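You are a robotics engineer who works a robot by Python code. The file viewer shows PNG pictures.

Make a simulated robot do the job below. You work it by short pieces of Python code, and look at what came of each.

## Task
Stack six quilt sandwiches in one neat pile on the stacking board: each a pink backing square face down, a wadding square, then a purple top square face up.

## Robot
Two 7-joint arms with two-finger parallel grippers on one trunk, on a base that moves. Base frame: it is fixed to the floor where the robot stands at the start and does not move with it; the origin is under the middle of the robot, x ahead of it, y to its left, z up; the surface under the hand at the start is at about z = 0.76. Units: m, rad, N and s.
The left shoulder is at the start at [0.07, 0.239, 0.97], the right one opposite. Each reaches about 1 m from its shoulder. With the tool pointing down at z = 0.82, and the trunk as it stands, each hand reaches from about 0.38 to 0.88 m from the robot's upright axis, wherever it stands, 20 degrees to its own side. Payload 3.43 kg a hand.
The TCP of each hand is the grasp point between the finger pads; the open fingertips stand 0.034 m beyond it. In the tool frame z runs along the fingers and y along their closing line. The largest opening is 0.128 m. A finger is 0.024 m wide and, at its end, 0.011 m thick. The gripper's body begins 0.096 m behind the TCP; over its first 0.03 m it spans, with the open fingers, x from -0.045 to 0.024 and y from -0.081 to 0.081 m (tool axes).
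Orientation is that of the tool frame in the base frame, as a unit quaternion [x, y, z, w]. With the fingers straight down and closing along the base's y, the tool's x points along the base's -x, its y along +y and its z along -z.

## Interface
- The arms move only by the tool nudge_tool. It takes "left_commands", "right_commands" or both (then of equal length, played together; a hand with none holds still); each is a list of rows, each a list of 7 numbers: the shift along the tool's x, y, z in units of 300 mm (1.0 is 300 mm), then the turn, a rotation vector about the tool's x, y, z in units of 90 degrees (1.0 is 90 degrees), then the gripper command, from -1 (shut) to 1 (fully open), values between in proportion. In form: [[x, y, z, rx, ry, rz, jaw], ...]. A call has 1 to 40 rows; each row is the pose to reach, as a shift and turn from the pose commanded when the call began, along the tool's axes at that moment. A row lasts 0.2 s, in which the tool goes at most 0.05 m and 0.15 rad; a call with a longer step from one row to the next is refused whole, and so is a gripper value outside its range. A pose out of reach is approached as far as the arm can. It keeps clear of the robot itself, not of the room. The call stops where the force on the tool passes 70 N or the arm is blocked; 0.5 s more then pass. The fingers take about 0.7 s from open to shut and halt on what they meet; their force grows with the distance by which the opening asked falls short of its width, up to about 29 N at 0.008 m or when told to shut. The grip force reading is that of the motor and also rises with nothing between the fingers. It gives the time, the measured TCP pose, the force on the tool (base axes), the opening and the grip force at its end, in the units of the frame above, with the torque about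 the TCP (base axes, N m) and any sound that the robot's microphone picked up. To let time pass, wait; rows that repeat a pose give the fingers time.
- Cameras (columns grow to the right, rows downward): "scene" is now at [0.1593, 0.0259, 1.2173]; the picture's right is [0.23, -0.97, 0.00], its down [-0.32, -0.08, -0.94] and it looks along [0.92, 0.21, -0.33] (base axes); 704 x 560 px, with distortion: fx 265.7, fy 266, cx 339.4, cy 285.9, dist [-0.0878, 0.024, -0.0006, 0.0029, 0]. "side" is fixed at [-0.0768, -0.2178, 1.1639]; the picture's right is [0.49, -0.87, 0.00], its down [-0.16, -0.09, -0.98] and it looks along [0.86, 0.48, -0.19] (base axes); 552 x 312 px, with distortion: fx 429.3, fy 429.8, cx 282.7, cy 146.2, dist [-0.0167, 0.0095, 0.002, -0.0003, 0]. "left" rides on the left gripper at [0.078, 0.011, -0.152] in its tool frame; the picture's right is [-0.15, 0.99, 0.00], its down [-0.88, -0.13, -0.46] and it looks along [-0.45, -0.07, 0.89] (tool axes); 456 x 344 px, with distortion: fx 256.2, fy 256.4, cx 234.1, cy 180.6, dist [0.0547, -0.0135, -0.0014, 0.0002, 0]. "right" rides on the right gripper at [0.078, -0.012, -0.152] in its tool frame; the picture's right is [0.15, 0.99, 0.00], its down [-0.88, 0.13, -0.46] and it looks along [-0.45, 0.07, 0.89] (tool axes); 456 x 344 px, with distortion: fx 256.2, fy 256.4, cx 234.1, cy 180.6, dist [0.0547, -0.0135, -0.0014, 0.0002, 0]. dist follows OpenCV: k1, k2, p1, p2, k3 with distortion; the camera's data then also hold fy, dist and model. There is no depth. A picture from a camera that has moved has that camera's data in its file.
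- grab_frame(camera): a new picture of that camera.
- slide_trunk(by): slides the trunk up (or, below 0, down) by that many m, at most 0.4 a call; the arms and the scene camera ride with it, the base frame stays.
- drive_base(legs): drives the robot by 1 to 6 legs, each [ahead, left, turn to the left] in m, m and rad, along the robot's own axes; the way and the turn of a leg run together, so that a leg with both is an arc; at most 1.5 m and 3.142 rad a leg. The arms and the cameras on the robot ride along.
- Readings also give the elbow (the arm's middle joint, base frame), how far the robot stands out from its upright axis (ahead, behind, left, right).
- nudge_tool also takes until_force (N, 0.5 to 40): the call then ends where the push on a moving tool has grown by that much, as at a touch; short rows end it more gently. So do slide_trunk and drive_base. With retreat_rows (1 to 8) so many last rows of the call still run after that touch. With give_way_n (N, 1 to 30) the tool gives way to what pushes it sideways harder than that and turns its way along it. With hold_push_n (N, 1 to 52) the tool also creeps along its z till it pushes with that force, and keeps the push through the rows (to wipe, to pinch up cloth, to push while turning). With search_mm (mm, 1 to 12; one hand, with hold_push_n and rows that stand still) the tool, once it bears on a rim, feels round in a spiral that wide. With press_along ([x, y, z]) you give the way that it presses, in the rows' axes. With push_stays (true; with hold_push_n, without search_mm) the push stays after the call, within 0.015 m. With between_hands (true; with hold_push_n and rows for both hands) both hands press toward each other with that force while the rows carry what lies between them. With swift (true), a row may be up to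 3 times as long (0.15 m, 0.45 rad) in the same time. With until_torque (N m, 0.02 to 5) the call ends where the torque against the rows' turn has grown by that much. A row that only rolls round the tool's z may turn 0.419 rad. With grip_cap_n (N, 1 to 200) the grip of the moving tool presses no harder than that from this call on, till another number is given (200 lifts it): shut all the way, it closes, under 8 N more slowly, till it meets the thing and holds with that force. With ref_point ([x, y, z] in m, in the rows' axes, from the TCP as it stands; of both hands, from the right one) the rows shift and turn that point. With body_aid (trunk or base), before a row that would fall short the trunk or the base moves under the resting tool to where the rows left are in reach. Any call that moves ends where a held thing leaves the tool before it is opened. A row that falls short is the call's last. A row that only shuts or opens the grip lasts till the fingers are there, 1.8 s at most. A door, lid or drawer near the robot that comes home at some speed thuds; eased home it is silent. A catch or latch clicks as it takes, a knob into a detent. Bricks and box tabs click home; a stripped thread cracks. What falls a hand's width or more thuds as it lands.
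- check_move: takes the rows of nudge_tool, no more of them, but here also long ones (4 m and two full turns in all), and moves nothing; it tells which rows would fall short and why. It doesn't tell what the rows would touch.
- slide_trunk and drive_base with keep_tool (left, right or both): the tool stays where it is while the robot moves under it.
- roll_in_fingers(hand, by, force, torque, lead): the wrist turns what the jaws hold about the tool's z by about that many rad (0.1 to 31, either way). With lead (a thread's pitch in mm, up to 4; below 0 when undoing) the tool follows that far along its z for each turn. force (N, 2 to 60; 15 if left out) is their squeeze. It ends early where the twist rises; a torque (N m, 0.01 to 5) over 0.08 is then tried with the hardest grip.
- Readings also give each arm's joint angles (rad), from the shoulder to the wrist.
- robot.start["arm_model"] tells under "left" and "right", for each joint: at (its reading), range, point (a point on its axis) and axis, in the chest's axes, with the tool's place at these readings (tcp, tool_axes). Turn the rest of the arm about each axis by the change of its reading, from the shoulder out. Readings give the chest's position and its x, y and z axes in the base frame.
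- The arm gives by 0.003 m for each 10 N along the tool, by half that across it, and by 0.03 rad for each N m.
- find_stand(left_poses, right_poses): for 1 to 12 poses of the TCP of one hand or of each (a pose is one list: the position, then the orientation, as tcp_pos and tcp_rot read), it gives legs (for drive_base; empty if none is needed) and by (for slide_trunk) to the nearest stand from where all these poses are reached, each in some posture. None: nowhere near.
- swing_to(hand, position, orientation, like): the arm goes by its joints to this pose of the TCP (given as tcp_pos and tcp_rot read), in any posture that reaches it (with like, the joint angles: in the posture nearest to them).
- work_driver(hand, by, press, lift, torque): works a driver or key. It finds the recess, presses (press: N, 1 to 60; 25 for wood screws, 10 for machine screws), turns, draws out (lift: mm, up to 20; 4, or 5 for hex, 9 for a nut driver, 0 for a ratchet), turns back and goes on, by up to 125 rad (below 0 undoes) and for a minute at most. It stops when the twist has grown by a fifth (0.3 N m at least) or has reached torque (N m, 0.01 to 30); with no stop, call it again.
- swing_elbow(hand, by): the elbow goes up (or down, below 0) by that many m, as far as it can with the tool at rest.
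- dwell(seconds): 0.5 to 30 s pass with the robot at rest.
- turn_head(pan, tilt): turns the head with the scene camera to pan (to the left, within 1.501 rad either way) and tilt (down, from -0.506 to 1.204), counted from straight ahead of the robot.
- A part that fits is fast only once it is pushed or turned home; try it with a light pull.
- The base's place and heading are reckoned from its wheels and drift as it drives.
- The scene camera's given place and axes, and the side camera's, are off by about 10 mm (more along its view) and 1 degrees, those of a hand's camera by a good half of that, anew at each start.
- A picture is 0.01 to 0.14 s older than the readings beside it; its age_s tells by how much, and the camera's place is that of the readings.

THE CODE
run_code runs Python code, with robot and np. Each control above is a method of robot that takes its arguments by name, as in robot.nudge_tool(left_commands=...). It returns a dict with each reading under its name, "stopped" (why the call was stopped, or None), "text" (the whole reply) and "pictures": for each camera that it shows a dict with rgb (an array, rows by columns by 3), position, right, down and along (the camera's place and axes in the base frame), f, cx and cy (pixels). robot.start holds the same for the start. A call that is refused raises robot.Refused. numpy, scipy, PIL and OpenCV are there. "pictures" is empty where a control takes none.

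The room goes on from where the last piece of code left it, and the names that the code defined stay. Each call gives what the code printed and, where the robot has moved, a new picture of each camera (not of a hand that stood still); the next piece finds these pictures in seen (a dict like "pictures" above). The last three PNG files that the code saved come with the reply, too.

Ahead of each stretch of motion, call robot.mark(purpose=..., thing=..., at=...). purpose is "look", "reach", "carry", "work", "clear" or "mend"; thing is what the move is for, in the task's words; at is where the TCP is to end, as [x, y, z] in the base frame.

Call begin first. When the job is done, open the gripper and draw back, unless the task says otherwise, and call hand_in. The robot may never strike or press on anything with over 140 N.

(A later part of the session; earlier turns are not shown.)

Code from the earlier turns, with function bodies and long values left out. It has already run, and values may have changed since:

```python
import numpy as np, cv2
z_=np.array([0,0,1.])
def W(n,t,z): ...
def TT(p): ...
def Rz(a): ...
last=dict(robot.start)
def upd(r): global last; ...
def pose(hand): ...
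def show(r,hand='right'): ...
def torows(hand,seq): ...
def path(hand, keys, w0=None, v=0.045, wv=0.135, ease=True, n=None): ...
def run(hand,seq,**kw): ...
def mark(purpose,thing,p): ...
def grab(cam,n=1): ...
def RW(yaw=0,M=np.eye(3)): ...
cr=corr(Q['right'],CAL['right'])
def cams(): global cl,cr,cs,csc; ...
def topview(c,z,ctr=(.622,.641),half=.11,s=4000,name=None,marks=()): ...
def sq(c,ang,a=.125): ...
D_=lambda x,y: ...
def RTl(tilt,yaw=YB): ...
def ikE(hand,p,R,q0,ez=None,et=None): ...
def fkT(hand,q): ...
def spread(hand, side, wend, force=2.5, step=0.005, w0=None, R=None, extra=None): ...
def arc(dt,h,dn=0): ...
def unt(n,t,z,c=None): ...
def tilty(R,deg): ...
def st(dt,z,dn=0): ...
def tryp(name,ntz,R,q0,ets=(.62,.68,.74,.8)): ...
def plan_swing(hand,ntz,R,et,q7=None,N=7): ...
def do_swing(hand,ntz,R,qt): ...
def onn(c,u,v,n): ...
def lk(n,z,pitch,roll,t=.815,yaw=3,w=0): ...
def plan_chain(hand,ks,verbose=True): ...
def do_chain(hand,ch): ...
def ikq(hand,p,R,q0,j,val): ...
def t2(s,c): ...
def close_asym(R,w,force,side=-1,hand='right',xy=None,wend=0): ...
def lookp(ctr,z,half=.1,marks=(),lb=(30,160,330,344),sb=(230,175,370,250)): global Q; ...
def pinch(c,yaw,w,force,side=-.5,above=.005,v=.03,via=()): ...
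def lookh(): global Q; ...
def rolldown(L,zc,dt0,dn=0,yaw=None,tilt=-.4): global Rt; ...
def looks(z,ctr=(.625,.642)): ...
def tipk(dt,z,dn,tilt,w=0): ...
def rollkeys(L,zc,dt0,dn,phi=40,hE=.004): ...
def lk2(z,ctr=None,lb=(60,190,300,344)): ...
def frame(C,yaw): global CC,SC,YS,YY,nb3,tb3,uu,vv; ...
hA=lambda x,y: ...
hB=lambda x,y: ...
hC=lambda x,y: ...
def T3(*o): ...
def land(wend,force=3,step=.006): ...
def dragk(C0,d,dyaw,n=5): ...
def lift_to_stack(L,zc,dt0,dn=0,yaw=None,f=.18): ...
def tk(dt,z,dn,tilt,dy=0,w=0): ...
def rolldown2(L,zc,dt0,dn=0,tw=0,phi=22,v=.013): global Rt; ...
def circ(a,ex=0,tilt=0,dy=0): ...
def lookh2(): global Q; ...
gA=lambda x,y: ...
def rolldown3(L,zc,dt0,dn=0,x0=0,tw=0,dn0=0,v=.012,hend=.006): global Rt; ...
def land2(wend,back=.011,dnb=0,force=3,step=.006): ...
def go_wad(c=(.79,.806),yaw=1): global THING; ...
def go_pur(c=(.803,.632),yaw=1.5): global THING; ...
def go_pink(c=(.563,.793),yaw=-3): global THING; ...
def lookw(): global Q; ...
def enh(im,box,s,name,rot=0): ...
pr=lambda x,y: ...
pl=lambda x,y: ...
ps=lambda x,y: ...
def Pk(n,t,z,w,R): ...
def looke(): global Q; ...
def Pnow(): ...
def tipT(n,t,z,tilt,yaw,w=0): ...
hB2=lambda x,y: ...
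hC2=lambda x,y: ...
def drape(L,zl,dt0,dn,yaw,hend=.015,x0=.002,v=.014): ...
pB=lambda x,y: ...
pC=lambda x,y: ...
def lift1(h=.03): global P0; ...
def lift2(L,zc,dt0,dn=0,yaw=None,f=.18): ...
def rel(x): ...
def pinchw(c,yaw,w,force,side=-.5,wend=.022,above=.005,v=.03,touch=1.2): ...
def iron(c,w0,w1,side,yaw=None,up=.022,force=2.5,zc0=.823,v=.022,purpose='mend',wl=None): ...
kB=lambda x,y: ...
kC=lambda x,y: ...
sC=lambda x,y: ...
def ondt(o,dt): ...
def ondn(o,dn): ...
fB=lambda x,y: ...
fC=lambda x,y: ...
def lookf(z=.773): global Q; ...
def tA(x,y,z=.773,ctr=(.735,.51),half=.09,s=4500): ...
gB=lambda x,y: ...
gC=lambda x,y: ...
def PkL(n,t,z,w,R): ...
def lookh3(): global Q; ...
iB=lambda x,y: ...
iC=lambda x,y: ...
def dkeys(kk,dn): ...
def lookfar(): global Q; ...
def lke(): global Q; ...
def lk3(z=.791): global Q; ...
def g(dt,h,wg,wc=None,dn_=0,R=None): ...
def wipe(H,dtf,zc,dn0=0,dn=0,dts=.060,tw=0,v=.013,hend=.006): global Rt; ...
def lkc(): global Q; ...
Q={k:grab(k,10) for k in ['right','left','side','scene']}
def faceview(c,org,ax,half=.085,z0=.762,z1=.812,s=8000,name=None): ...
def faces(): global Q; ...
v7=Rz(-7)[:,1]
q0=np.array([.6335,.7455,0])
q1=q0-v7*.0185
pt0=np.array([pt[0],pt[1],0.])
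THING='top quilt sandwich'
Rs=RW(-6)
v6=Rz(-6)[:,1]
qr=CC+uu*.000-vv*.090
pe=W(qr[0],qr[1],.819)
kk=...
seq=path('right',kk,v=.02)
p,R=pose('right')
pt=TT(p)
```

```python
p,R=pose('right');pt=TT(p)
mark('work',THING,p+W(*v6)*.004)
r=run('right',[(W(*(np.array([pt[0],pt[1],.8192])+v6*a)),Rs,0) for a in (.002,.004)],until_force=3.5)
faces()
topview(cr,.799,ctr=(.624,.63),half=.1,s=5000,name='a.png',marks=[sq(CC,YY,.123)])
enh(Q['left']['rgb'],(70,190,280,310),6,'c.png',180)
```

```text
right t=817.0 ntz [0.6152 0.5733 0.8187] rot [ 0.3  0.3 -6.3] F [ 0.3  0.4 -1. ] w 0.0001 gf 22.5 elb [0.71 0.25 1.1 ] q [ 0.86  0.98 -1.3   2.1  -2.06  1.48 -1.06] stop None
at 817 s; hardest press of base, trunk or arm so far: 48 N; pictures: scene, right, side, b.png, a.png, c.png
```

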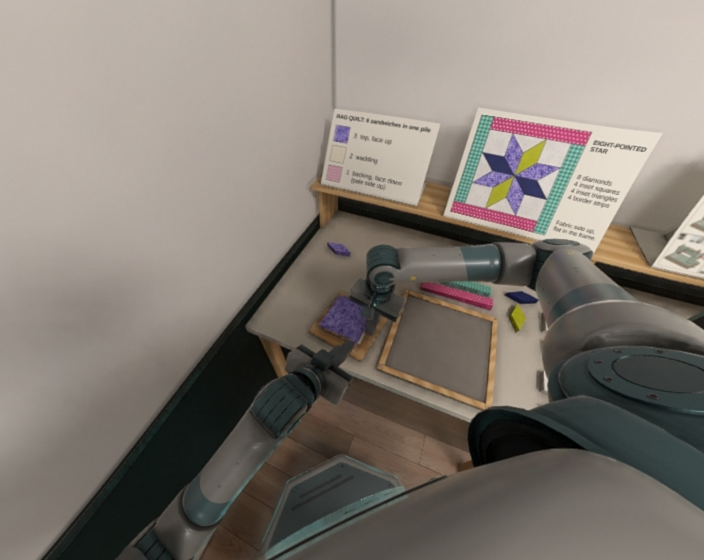

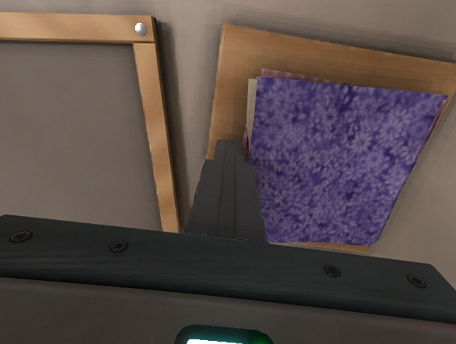

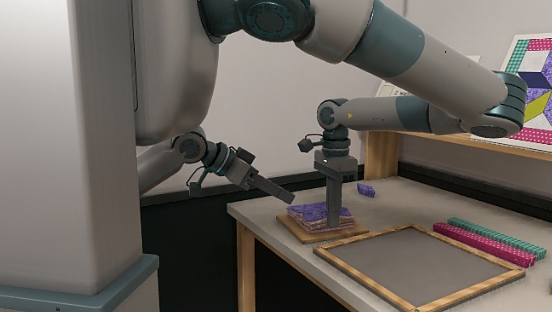

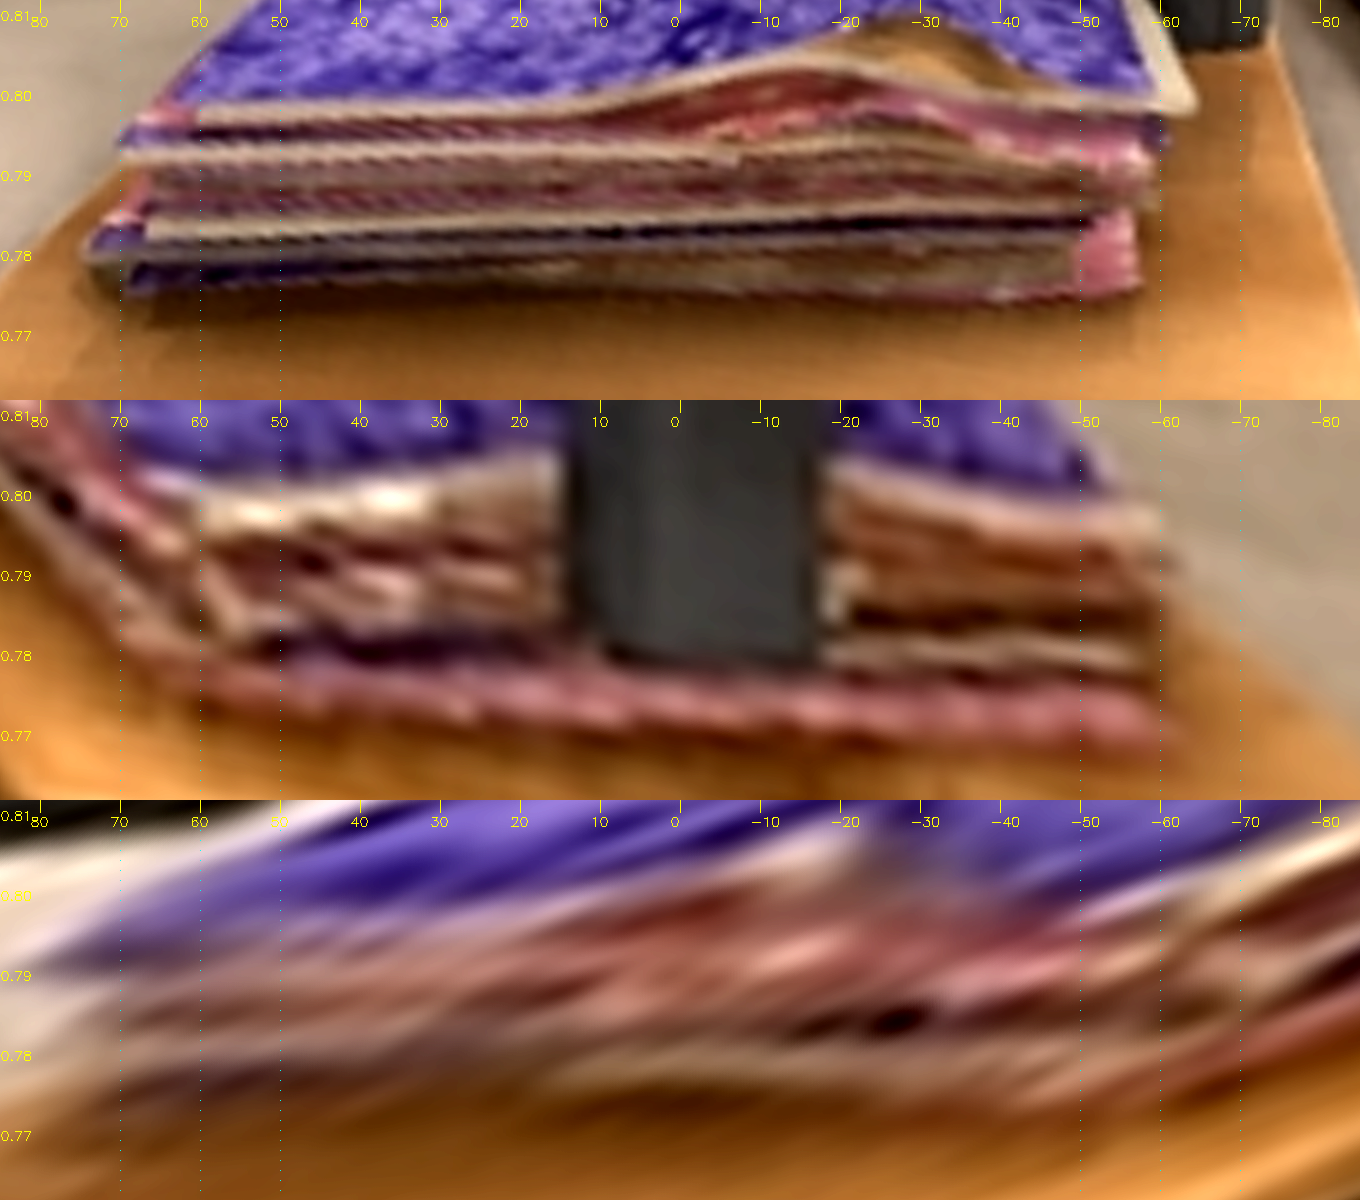

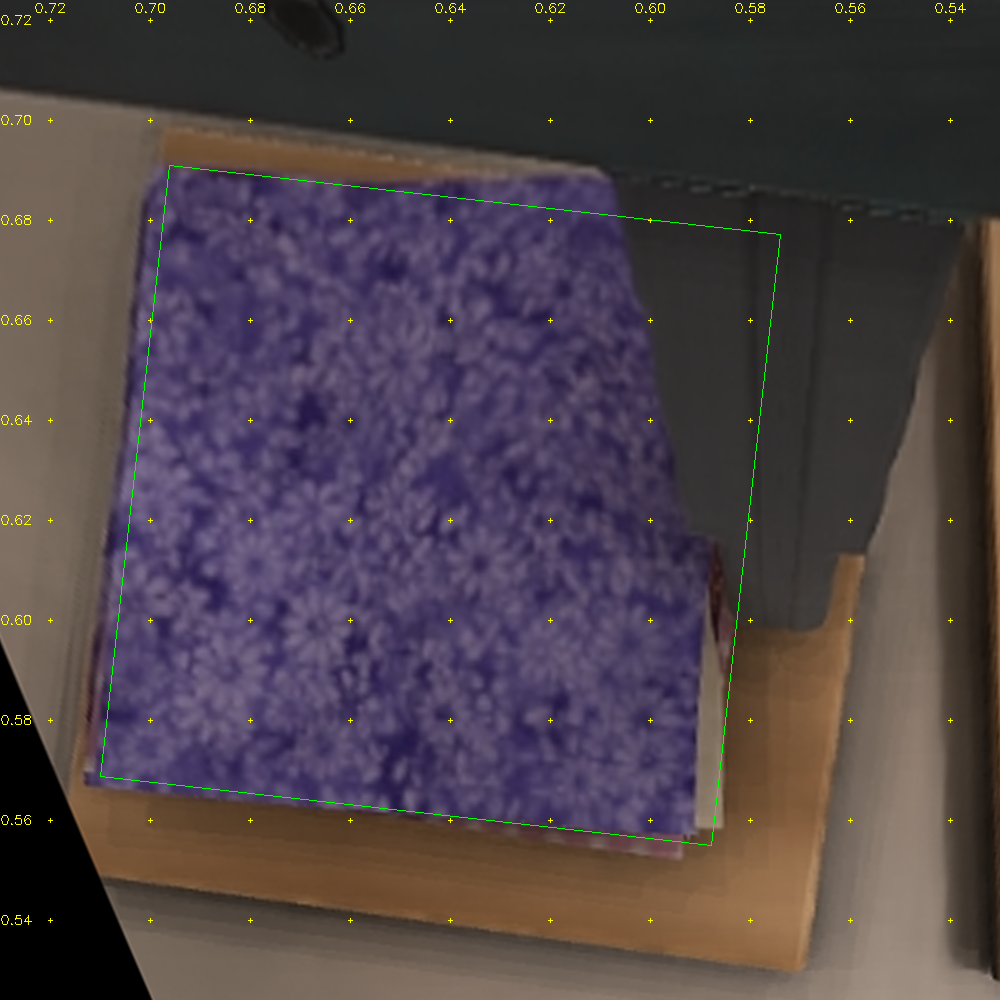

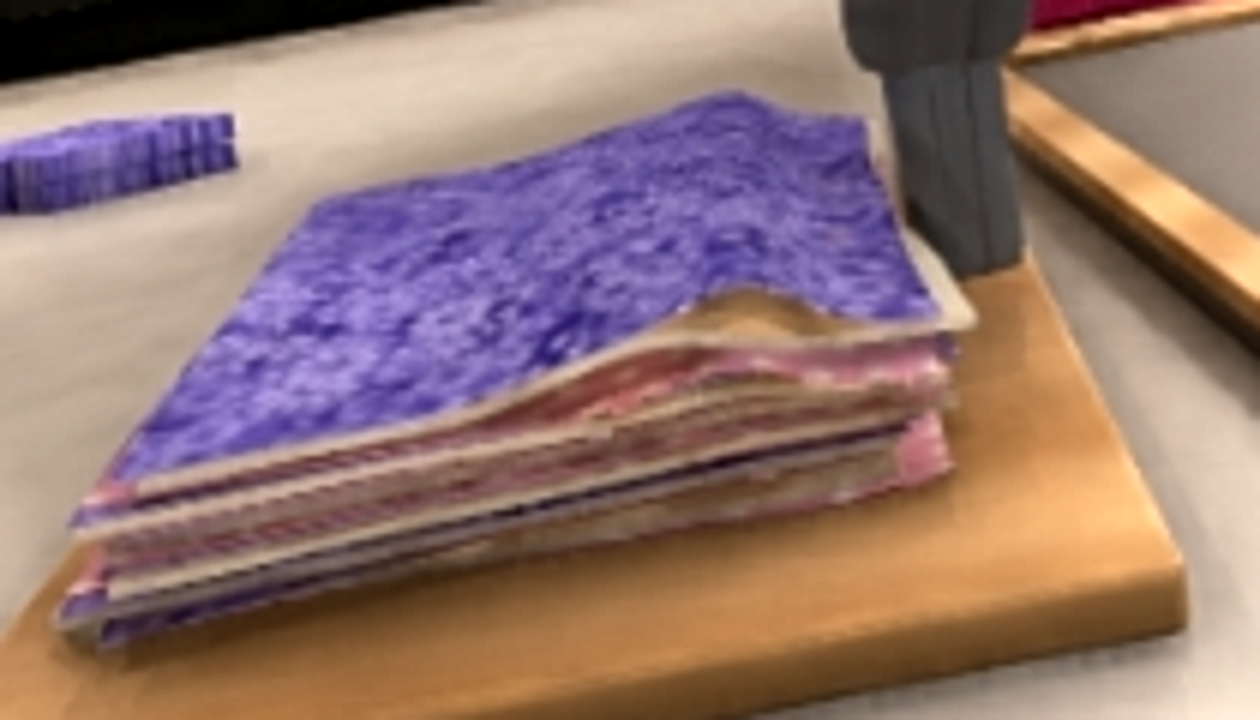

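```python
p,R=pose('right');pt=TT(p);pt0=np.array([pt[0],pt[1],0.])
c=np.array([.6215,.629,0]);Rs=RW(-6)
pe=W(c[0],c[1],.849);mark('mend',THING,pe)
kk=[(W(*(pt0-v6*.008+[0,0,.820])),R,0),(W(*(pt0-v6*.011+[0,0,.838])),R,0),(W(*(pt0+v6*.002+[0,0,.857])),Rs,.01),(W(*(c-v6*.015+[0,0,.860])),Rs,.05),(pe,Rs,.056)]
seq=path('right',kk,v=.016);print(len(seq))
r=run('right',seq)
faces()
topview(cr,.799,ctr=(.624,.63),half=.1,s=5000,name='a.png',marks=[sq(CC,YY,.123)])
enh(Q['left']['rgb'],(70,190,280,310),6,'c.png',180)
```

```text
8
right t=819.2 ntz [0.6202 0.6287 0.8479] rot [ 0.1 -0.2 -5.9] F [-1.   0.3  0.2] w 0.0565 gf 0.1 elb [0.72 0.31 1.1 ] q [ 0.95  0.87 -1.27  2.02 -2.01  1.57 -1.07] stop None
at 819 s; hardest press of base, trunk or arm so far: 48 N; pictures: scene, right, side, b.png, a.png, c.png
```

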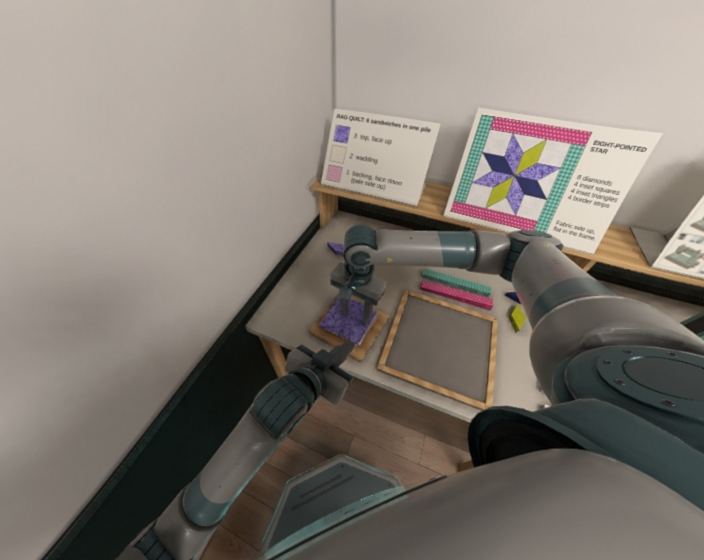

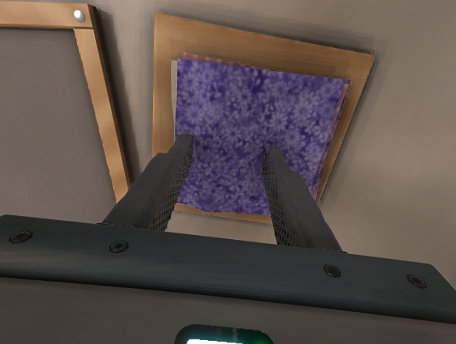

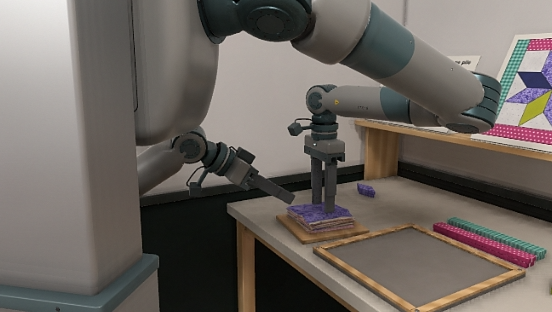

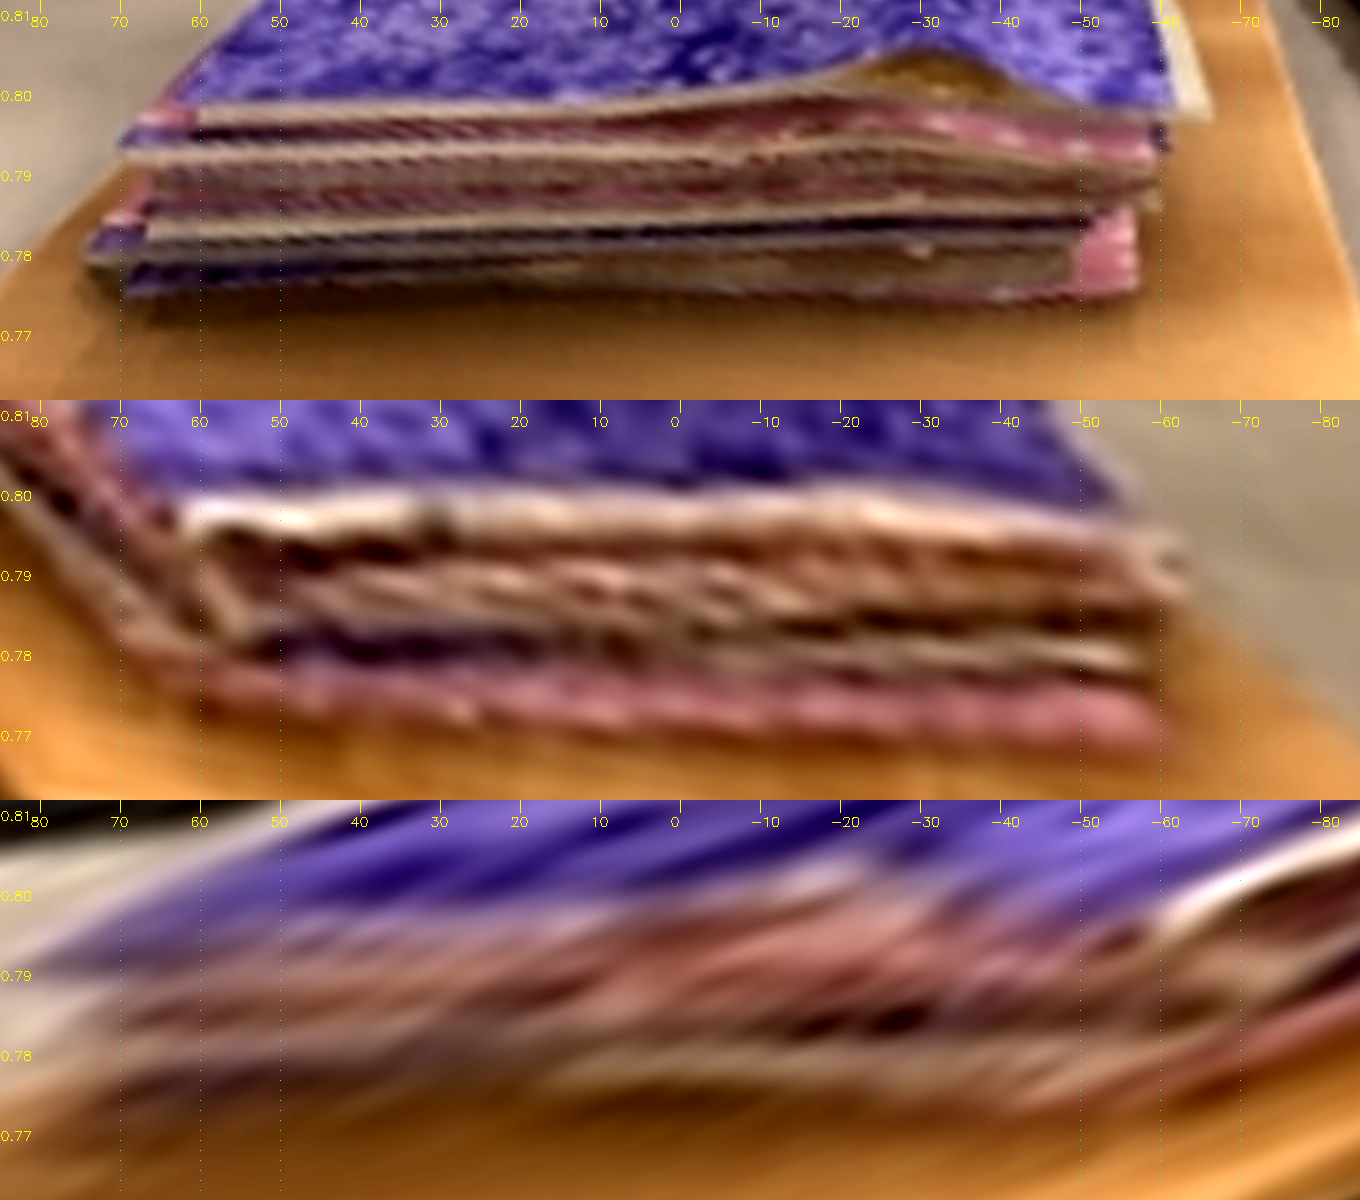

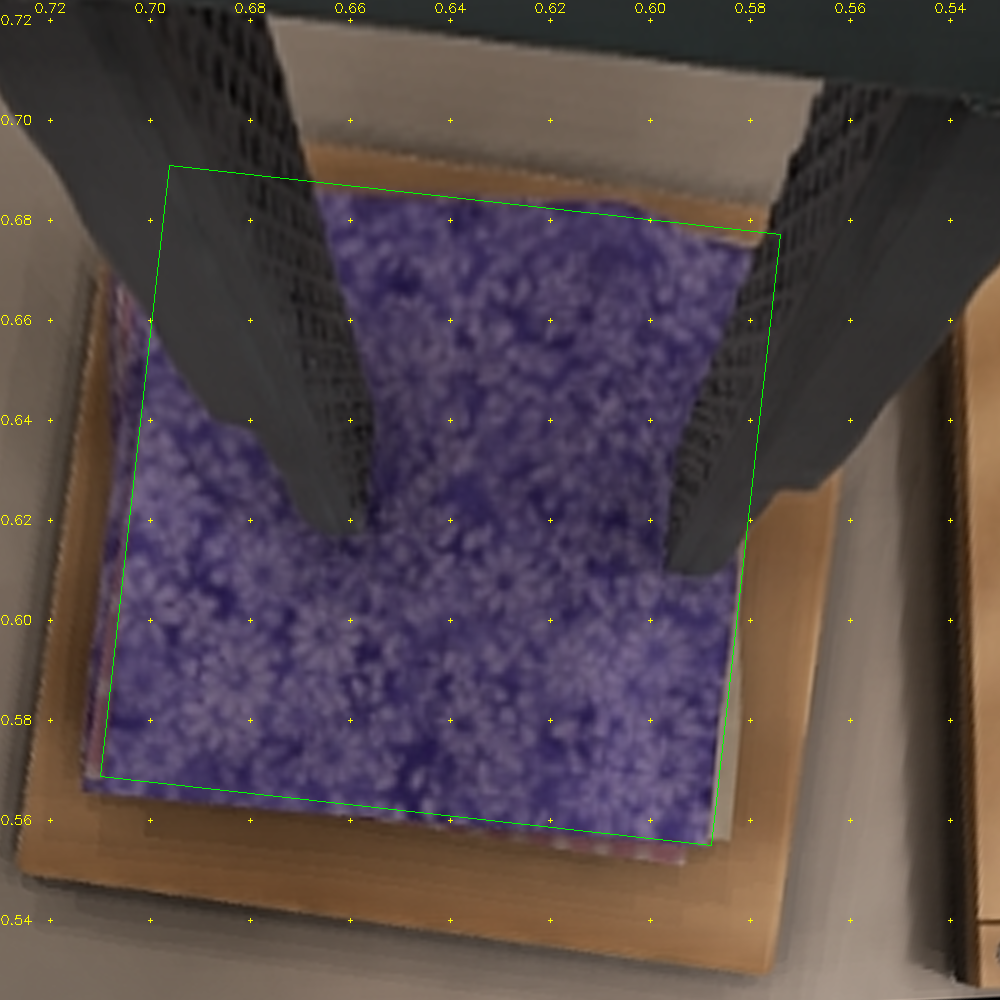

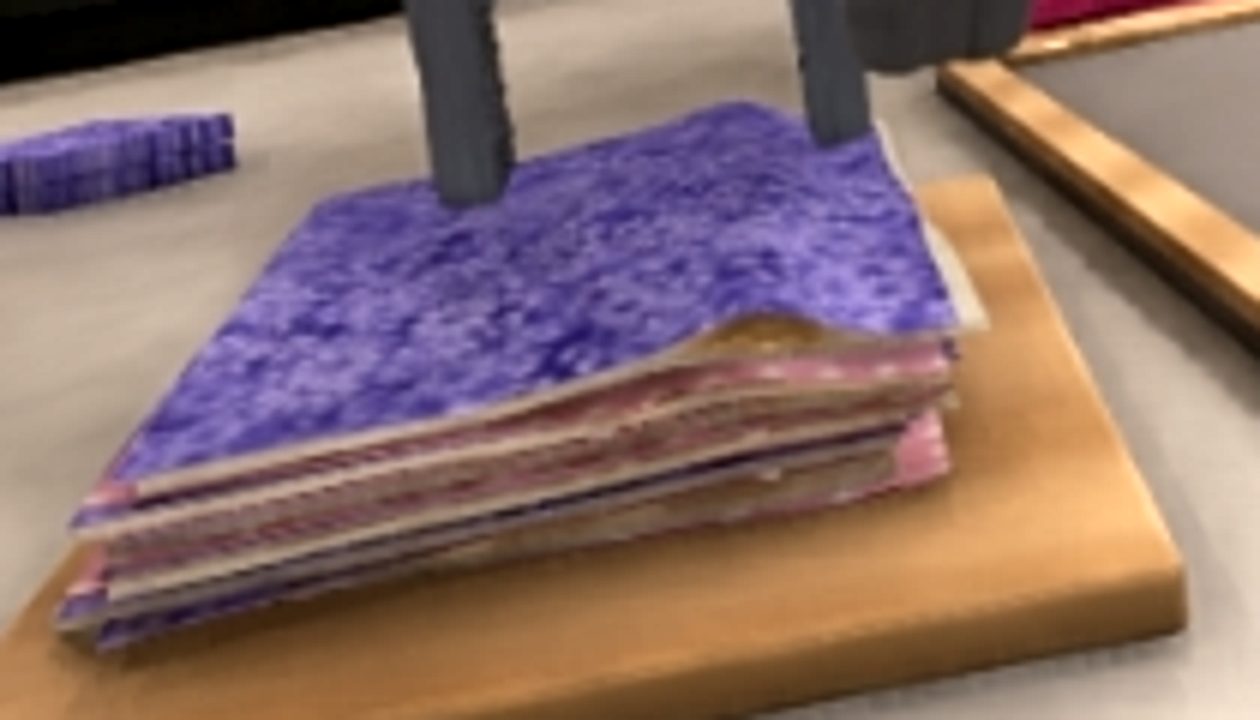

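```python
THING='purple top square'
p,R=pose('right');w=.056;c=np.array([.617,.629,0]);Rs=RW(-6)
mark('mend',THING,W(c[0],c[1]+.004,.833))
r=run('right',[(W(c[0],c[1],.841),Rs,w),(W(c[0],c[1],.829),Rs,w)],until_force=1.5)
r=spread('right',+1,.0645,force=2.5,step=.0045,R=tilty(Rs,.3))
faces()
topview(cr,.799,ctr=(.624,.63),half=.1,s=5000,name='a.png',marks=[sq(CC,YY,.123)])
enh(Q['left']['rgb'],(70,190,280,310),6,'c.png',180)
```

```text
right t=820.8 ntz [0.618  0.6305 0.8341] rot [ 0.  -0.1 -5.9] F [-0.4 -0.7  1.9] w 0.0565 gf 0.0 elb [0.72 0.31 1.09] q [ 0.93  0.86 -1.28  2.   -2.03  1.55 -1.07] stop stopped in row 2 (right hand): the force on the tool changed by as much as was asked; the commanded pose now lies on the row's line, as far along as the tool got
right t=821.6 ntz [0.6179 0.6327 0.8335] rot [ 0.2  0.1 -5.9] F [ 0.2 -0.3  1.7] w 0.0642 gf 0.1 elb [0.71 0.31 1.09] q [ 0.93  0.86 -1.28  2.   -2.03  1.54 -1.08] stop None
at 822 s; hardest press of base, trunk or arm so far: 48 N; pictures: scene, right, side, b.png, a.png, c.png
```

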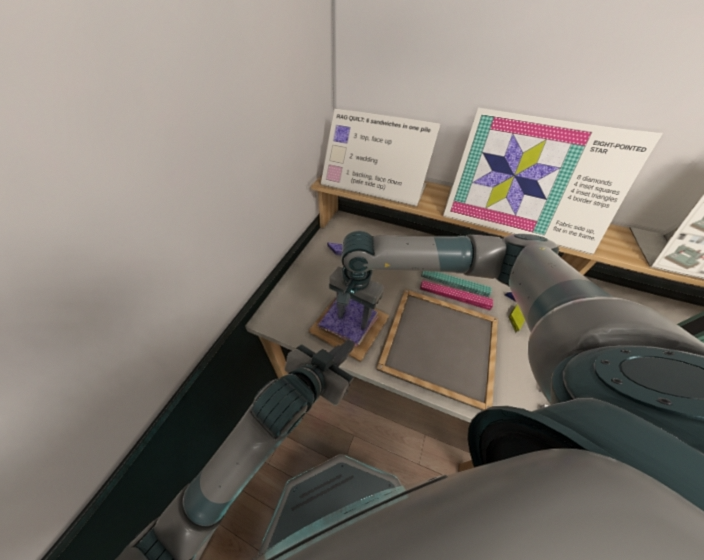

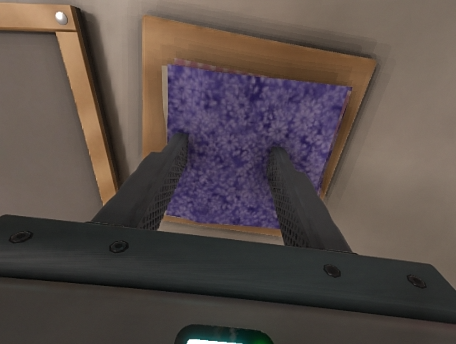

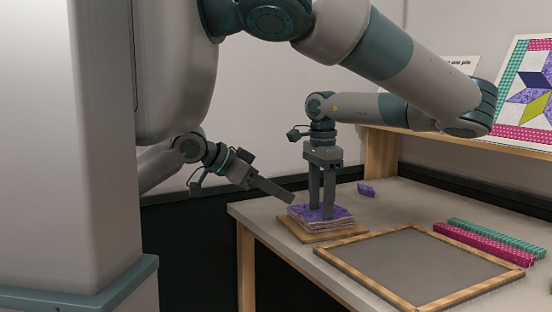

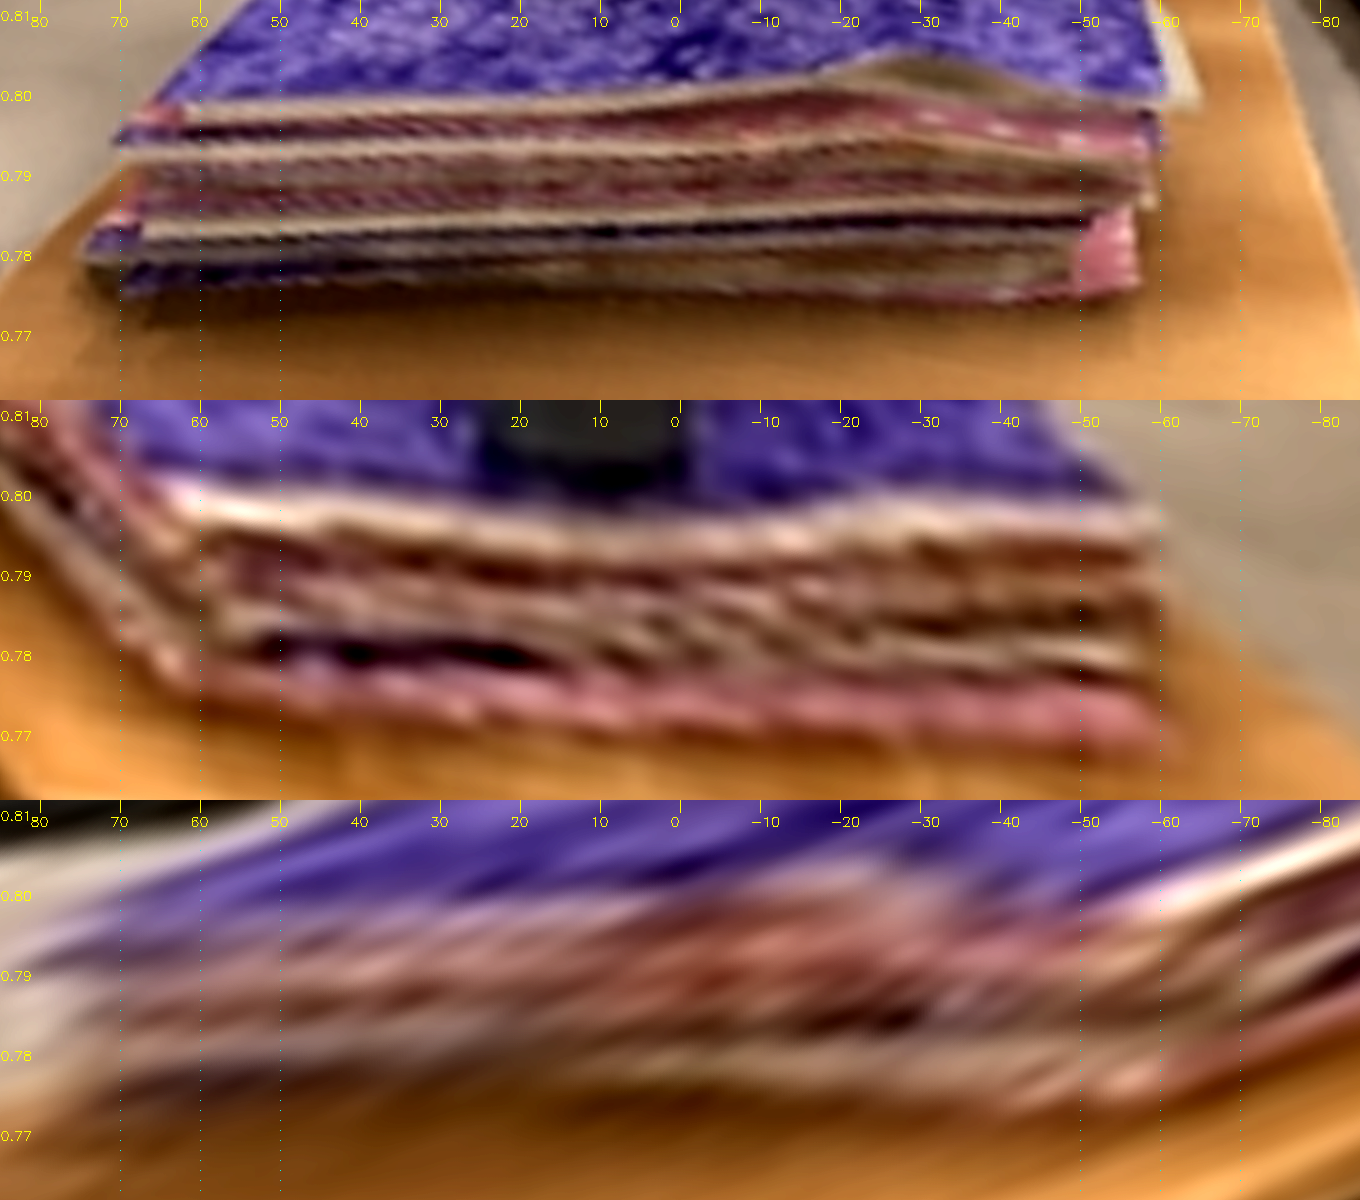

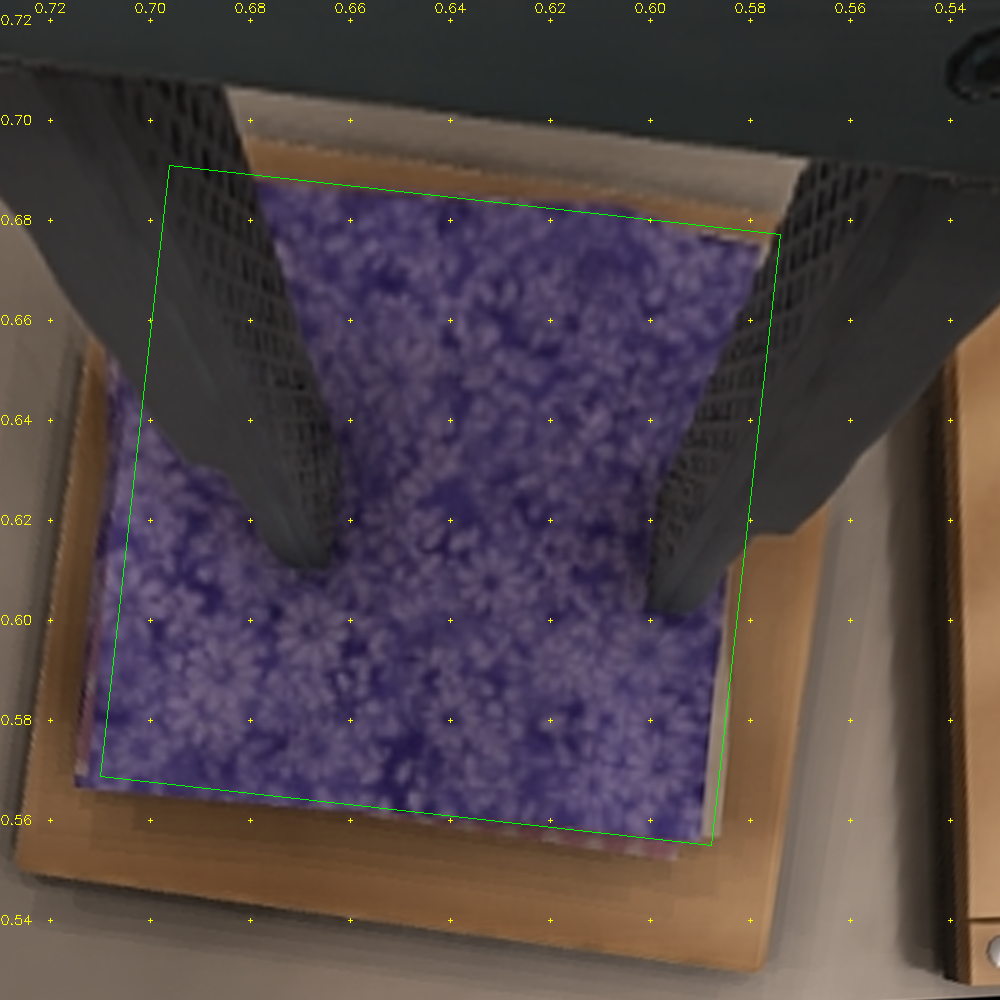

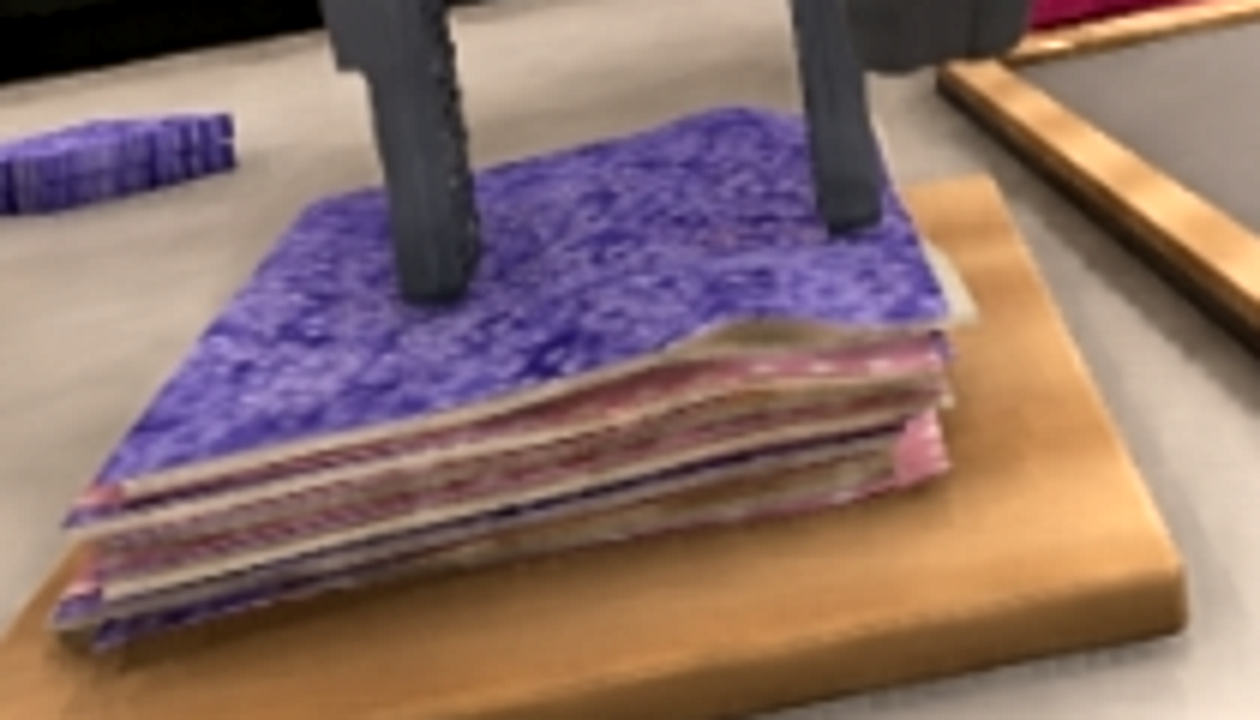

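```python
show(last,'left')
print([k for k in last if k not in ('pictures','text')])
print(last['text'][:1800])
```

```text
left t=821.6 ntz [0.4847 0.6015 0.8817] rot [ -3.9 -57.   -7.3] F [ 0.1 -1.1  0.4] w 0.0 gf 22.9 elb [0.   0.72 0.86] q [ 0.24  0.14 -1.08  2.18  0.11 -1.17  0.21] stop None
['stopped', 'time_s', 'left_tcp_pos', 'left_tcp_rot', 'left_force', 'left_torque', 'left_width', 'left_gripper_force', 'left_joint angles', 'left_elbow', 'right_tcp_pos', 'right_tcp_rot', 'right_force', 'right_torque', 'right_width', 'right_gripper_force', 'right_joint angles', 'right_elbow', 'trunk travel left (down, up)', 'robot x, y, heading', 'stands out', 'chest position', 'chest axes', 'head pan, tilt', 'arm_model', "right joints allow a turn about the tool's z of", 'left_mean force', 'right_mean force', "left joints allow a turn about the tool's z of", 'stops so far', 'stopped in row 2 (left hand)', 'stopped in row 2 (right hand)', 'stopped in row 1 (right hand)', 'left_still pressing with', 'the left forearm leant on something, up to 91 N', 'hardest press of base, trunk or arm so far', 'stopped in row 5 (left hand)', 'stopped in row 3 (right hand)', 'stopped in row 4 (right hand)']
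time_s: 821.6
left_tcp_pos: [0.7298, 0.2533, 0.8817]
left_tcp_rot: [0.3, 0.826, -0.163, 0.449]
left_force: [-0.5, -1.0, 0.4]
left_torque: [0.01, -0.01, -0.03]
left_width: 0.0
left_gripper_force: 22.9
left_joint angles: [0.236, 0.145, -1.08, 2.185, 0.113, -1.168, 0.213]
left_elbow: [0.3857, 0.612, 0.8556]
right_tcp_pos: [0.8593, 0.2091, 0.8335]
right_tcp_rot: [0.325, 0.946, 0.002, 0.0]
right_force: [0.0, -0.4, 1.7]
right_torque: [-0.05, 0.0, -0.02]
right_width: 0.0642
right_gripper_force: 0.1
right_joint angles: [0.932, 0.855, -1.279, 1.997, -2.03, 1.545, -1.079]
right_elbow: [0.7693, -0.1176, 1.0947]
right joints allow a turn about the tool's z of: [4.363, -1.92]
trunk travel left (down, up): [-0.747, 0.193]
robot x, y, heading: [0.2962, 0.2951, 0.323]
stands out: [0.574, 0.299, 0.356, 0.621]
chest position: [0.3005, 0.296, 1.2664]
chest axes: [[0.9496, 0.3134, -0.0027], [-0.3134, 0.9496, 0.0013], [0.003, -0.0004, 1.0]]
head pan, tilt: [-0.452, 0.848]
hardest press of base, trunk or arm so far: 48 N
stops so far: 2
at 822 s; hardest press of base, trunk or arm so far: 48 N; pictures: none, as the robot has not moved
```

```python
p,R=pose('right');pl,Rl=pose('left');w=last['right_width']
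mark('clear','pile of quilt sandwiches',p+z_*.145)
sr=[(p+z_*a,R,ww) for a,ww in [(.006,w),(.018,w),(.032,.09),(.042,.115),(.045,.128)]]
sl=[(pl,Rl,ww) for ww in (.03,.06,.09,.115,.128)]
r=upd(robot.nudge_tool(right_commands=torows('right',sr),left_commands=torows('left',sl)));show(r);show(r,'left')
faces()
enh(Q['left']['rgb'],(70,190,280,310),6,'c.png',180)
if r['stopped'] is None:
    r=upd(robot.slide_trunk(by=.10));show(r);show(r,'left')
Q={k:grab(k,10) for k in ['right','left','side','scene']};cams()
topview(cr,.799,ctr=(.624,.64),half=.125,s=4000,name='a.png',marks=[sq(CC,YY,.123)]);
```

```text
right t=823.5 ntz [0.6183 0.6351 0.8783] rot [ 0.1  0.  -5.8] F [ 0.6  0.3 -0.1] w 0.1277 gf 0.0 elb [0.73 0.31 1.11] q [ 0.99  0.87 -1.24  2.05 -1.96  1.62 -1.05] stop None
left t=823.5 ntz [0.4845 0.6011 0.882 ] rot [ -4.  -56.7  -7.2] F [-1.   0.4 -0.9] w 0.128 gf 0.1 elb [0.   0.72 0.86] q [ 0.24  0.14 -1.08  2.19  0.12 -1.17  0.22] stop None
right t=825.2 ntz [0.6187 0.6346 0.9775] rot [ 0.1  0.  -5.8] F [-0.1  0.7  0.2] w 0.1277 gf 0.1 elb [0.72 0.31 1.21] q [ 0.99  0.87 -1.24  2.05 -1.96  1.62 -1.05] stop None
left t=825.2 ntz [0.4848 0.6016 0.9792] rot [ -3.9 -56.8  -7.2] F [-0.  -0.4 -0.2] w 0.128 gf 0.0 elb [-0.    0.72  0.95] q [ 0.24  0.14 -1.08  2.18  0.12 -1.17  0.21] stop None
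at 825 s; hardest press of base, trunk or arm so far: 48 N; pictures: scene, right, left, side, b.png, c.png, a.png
```

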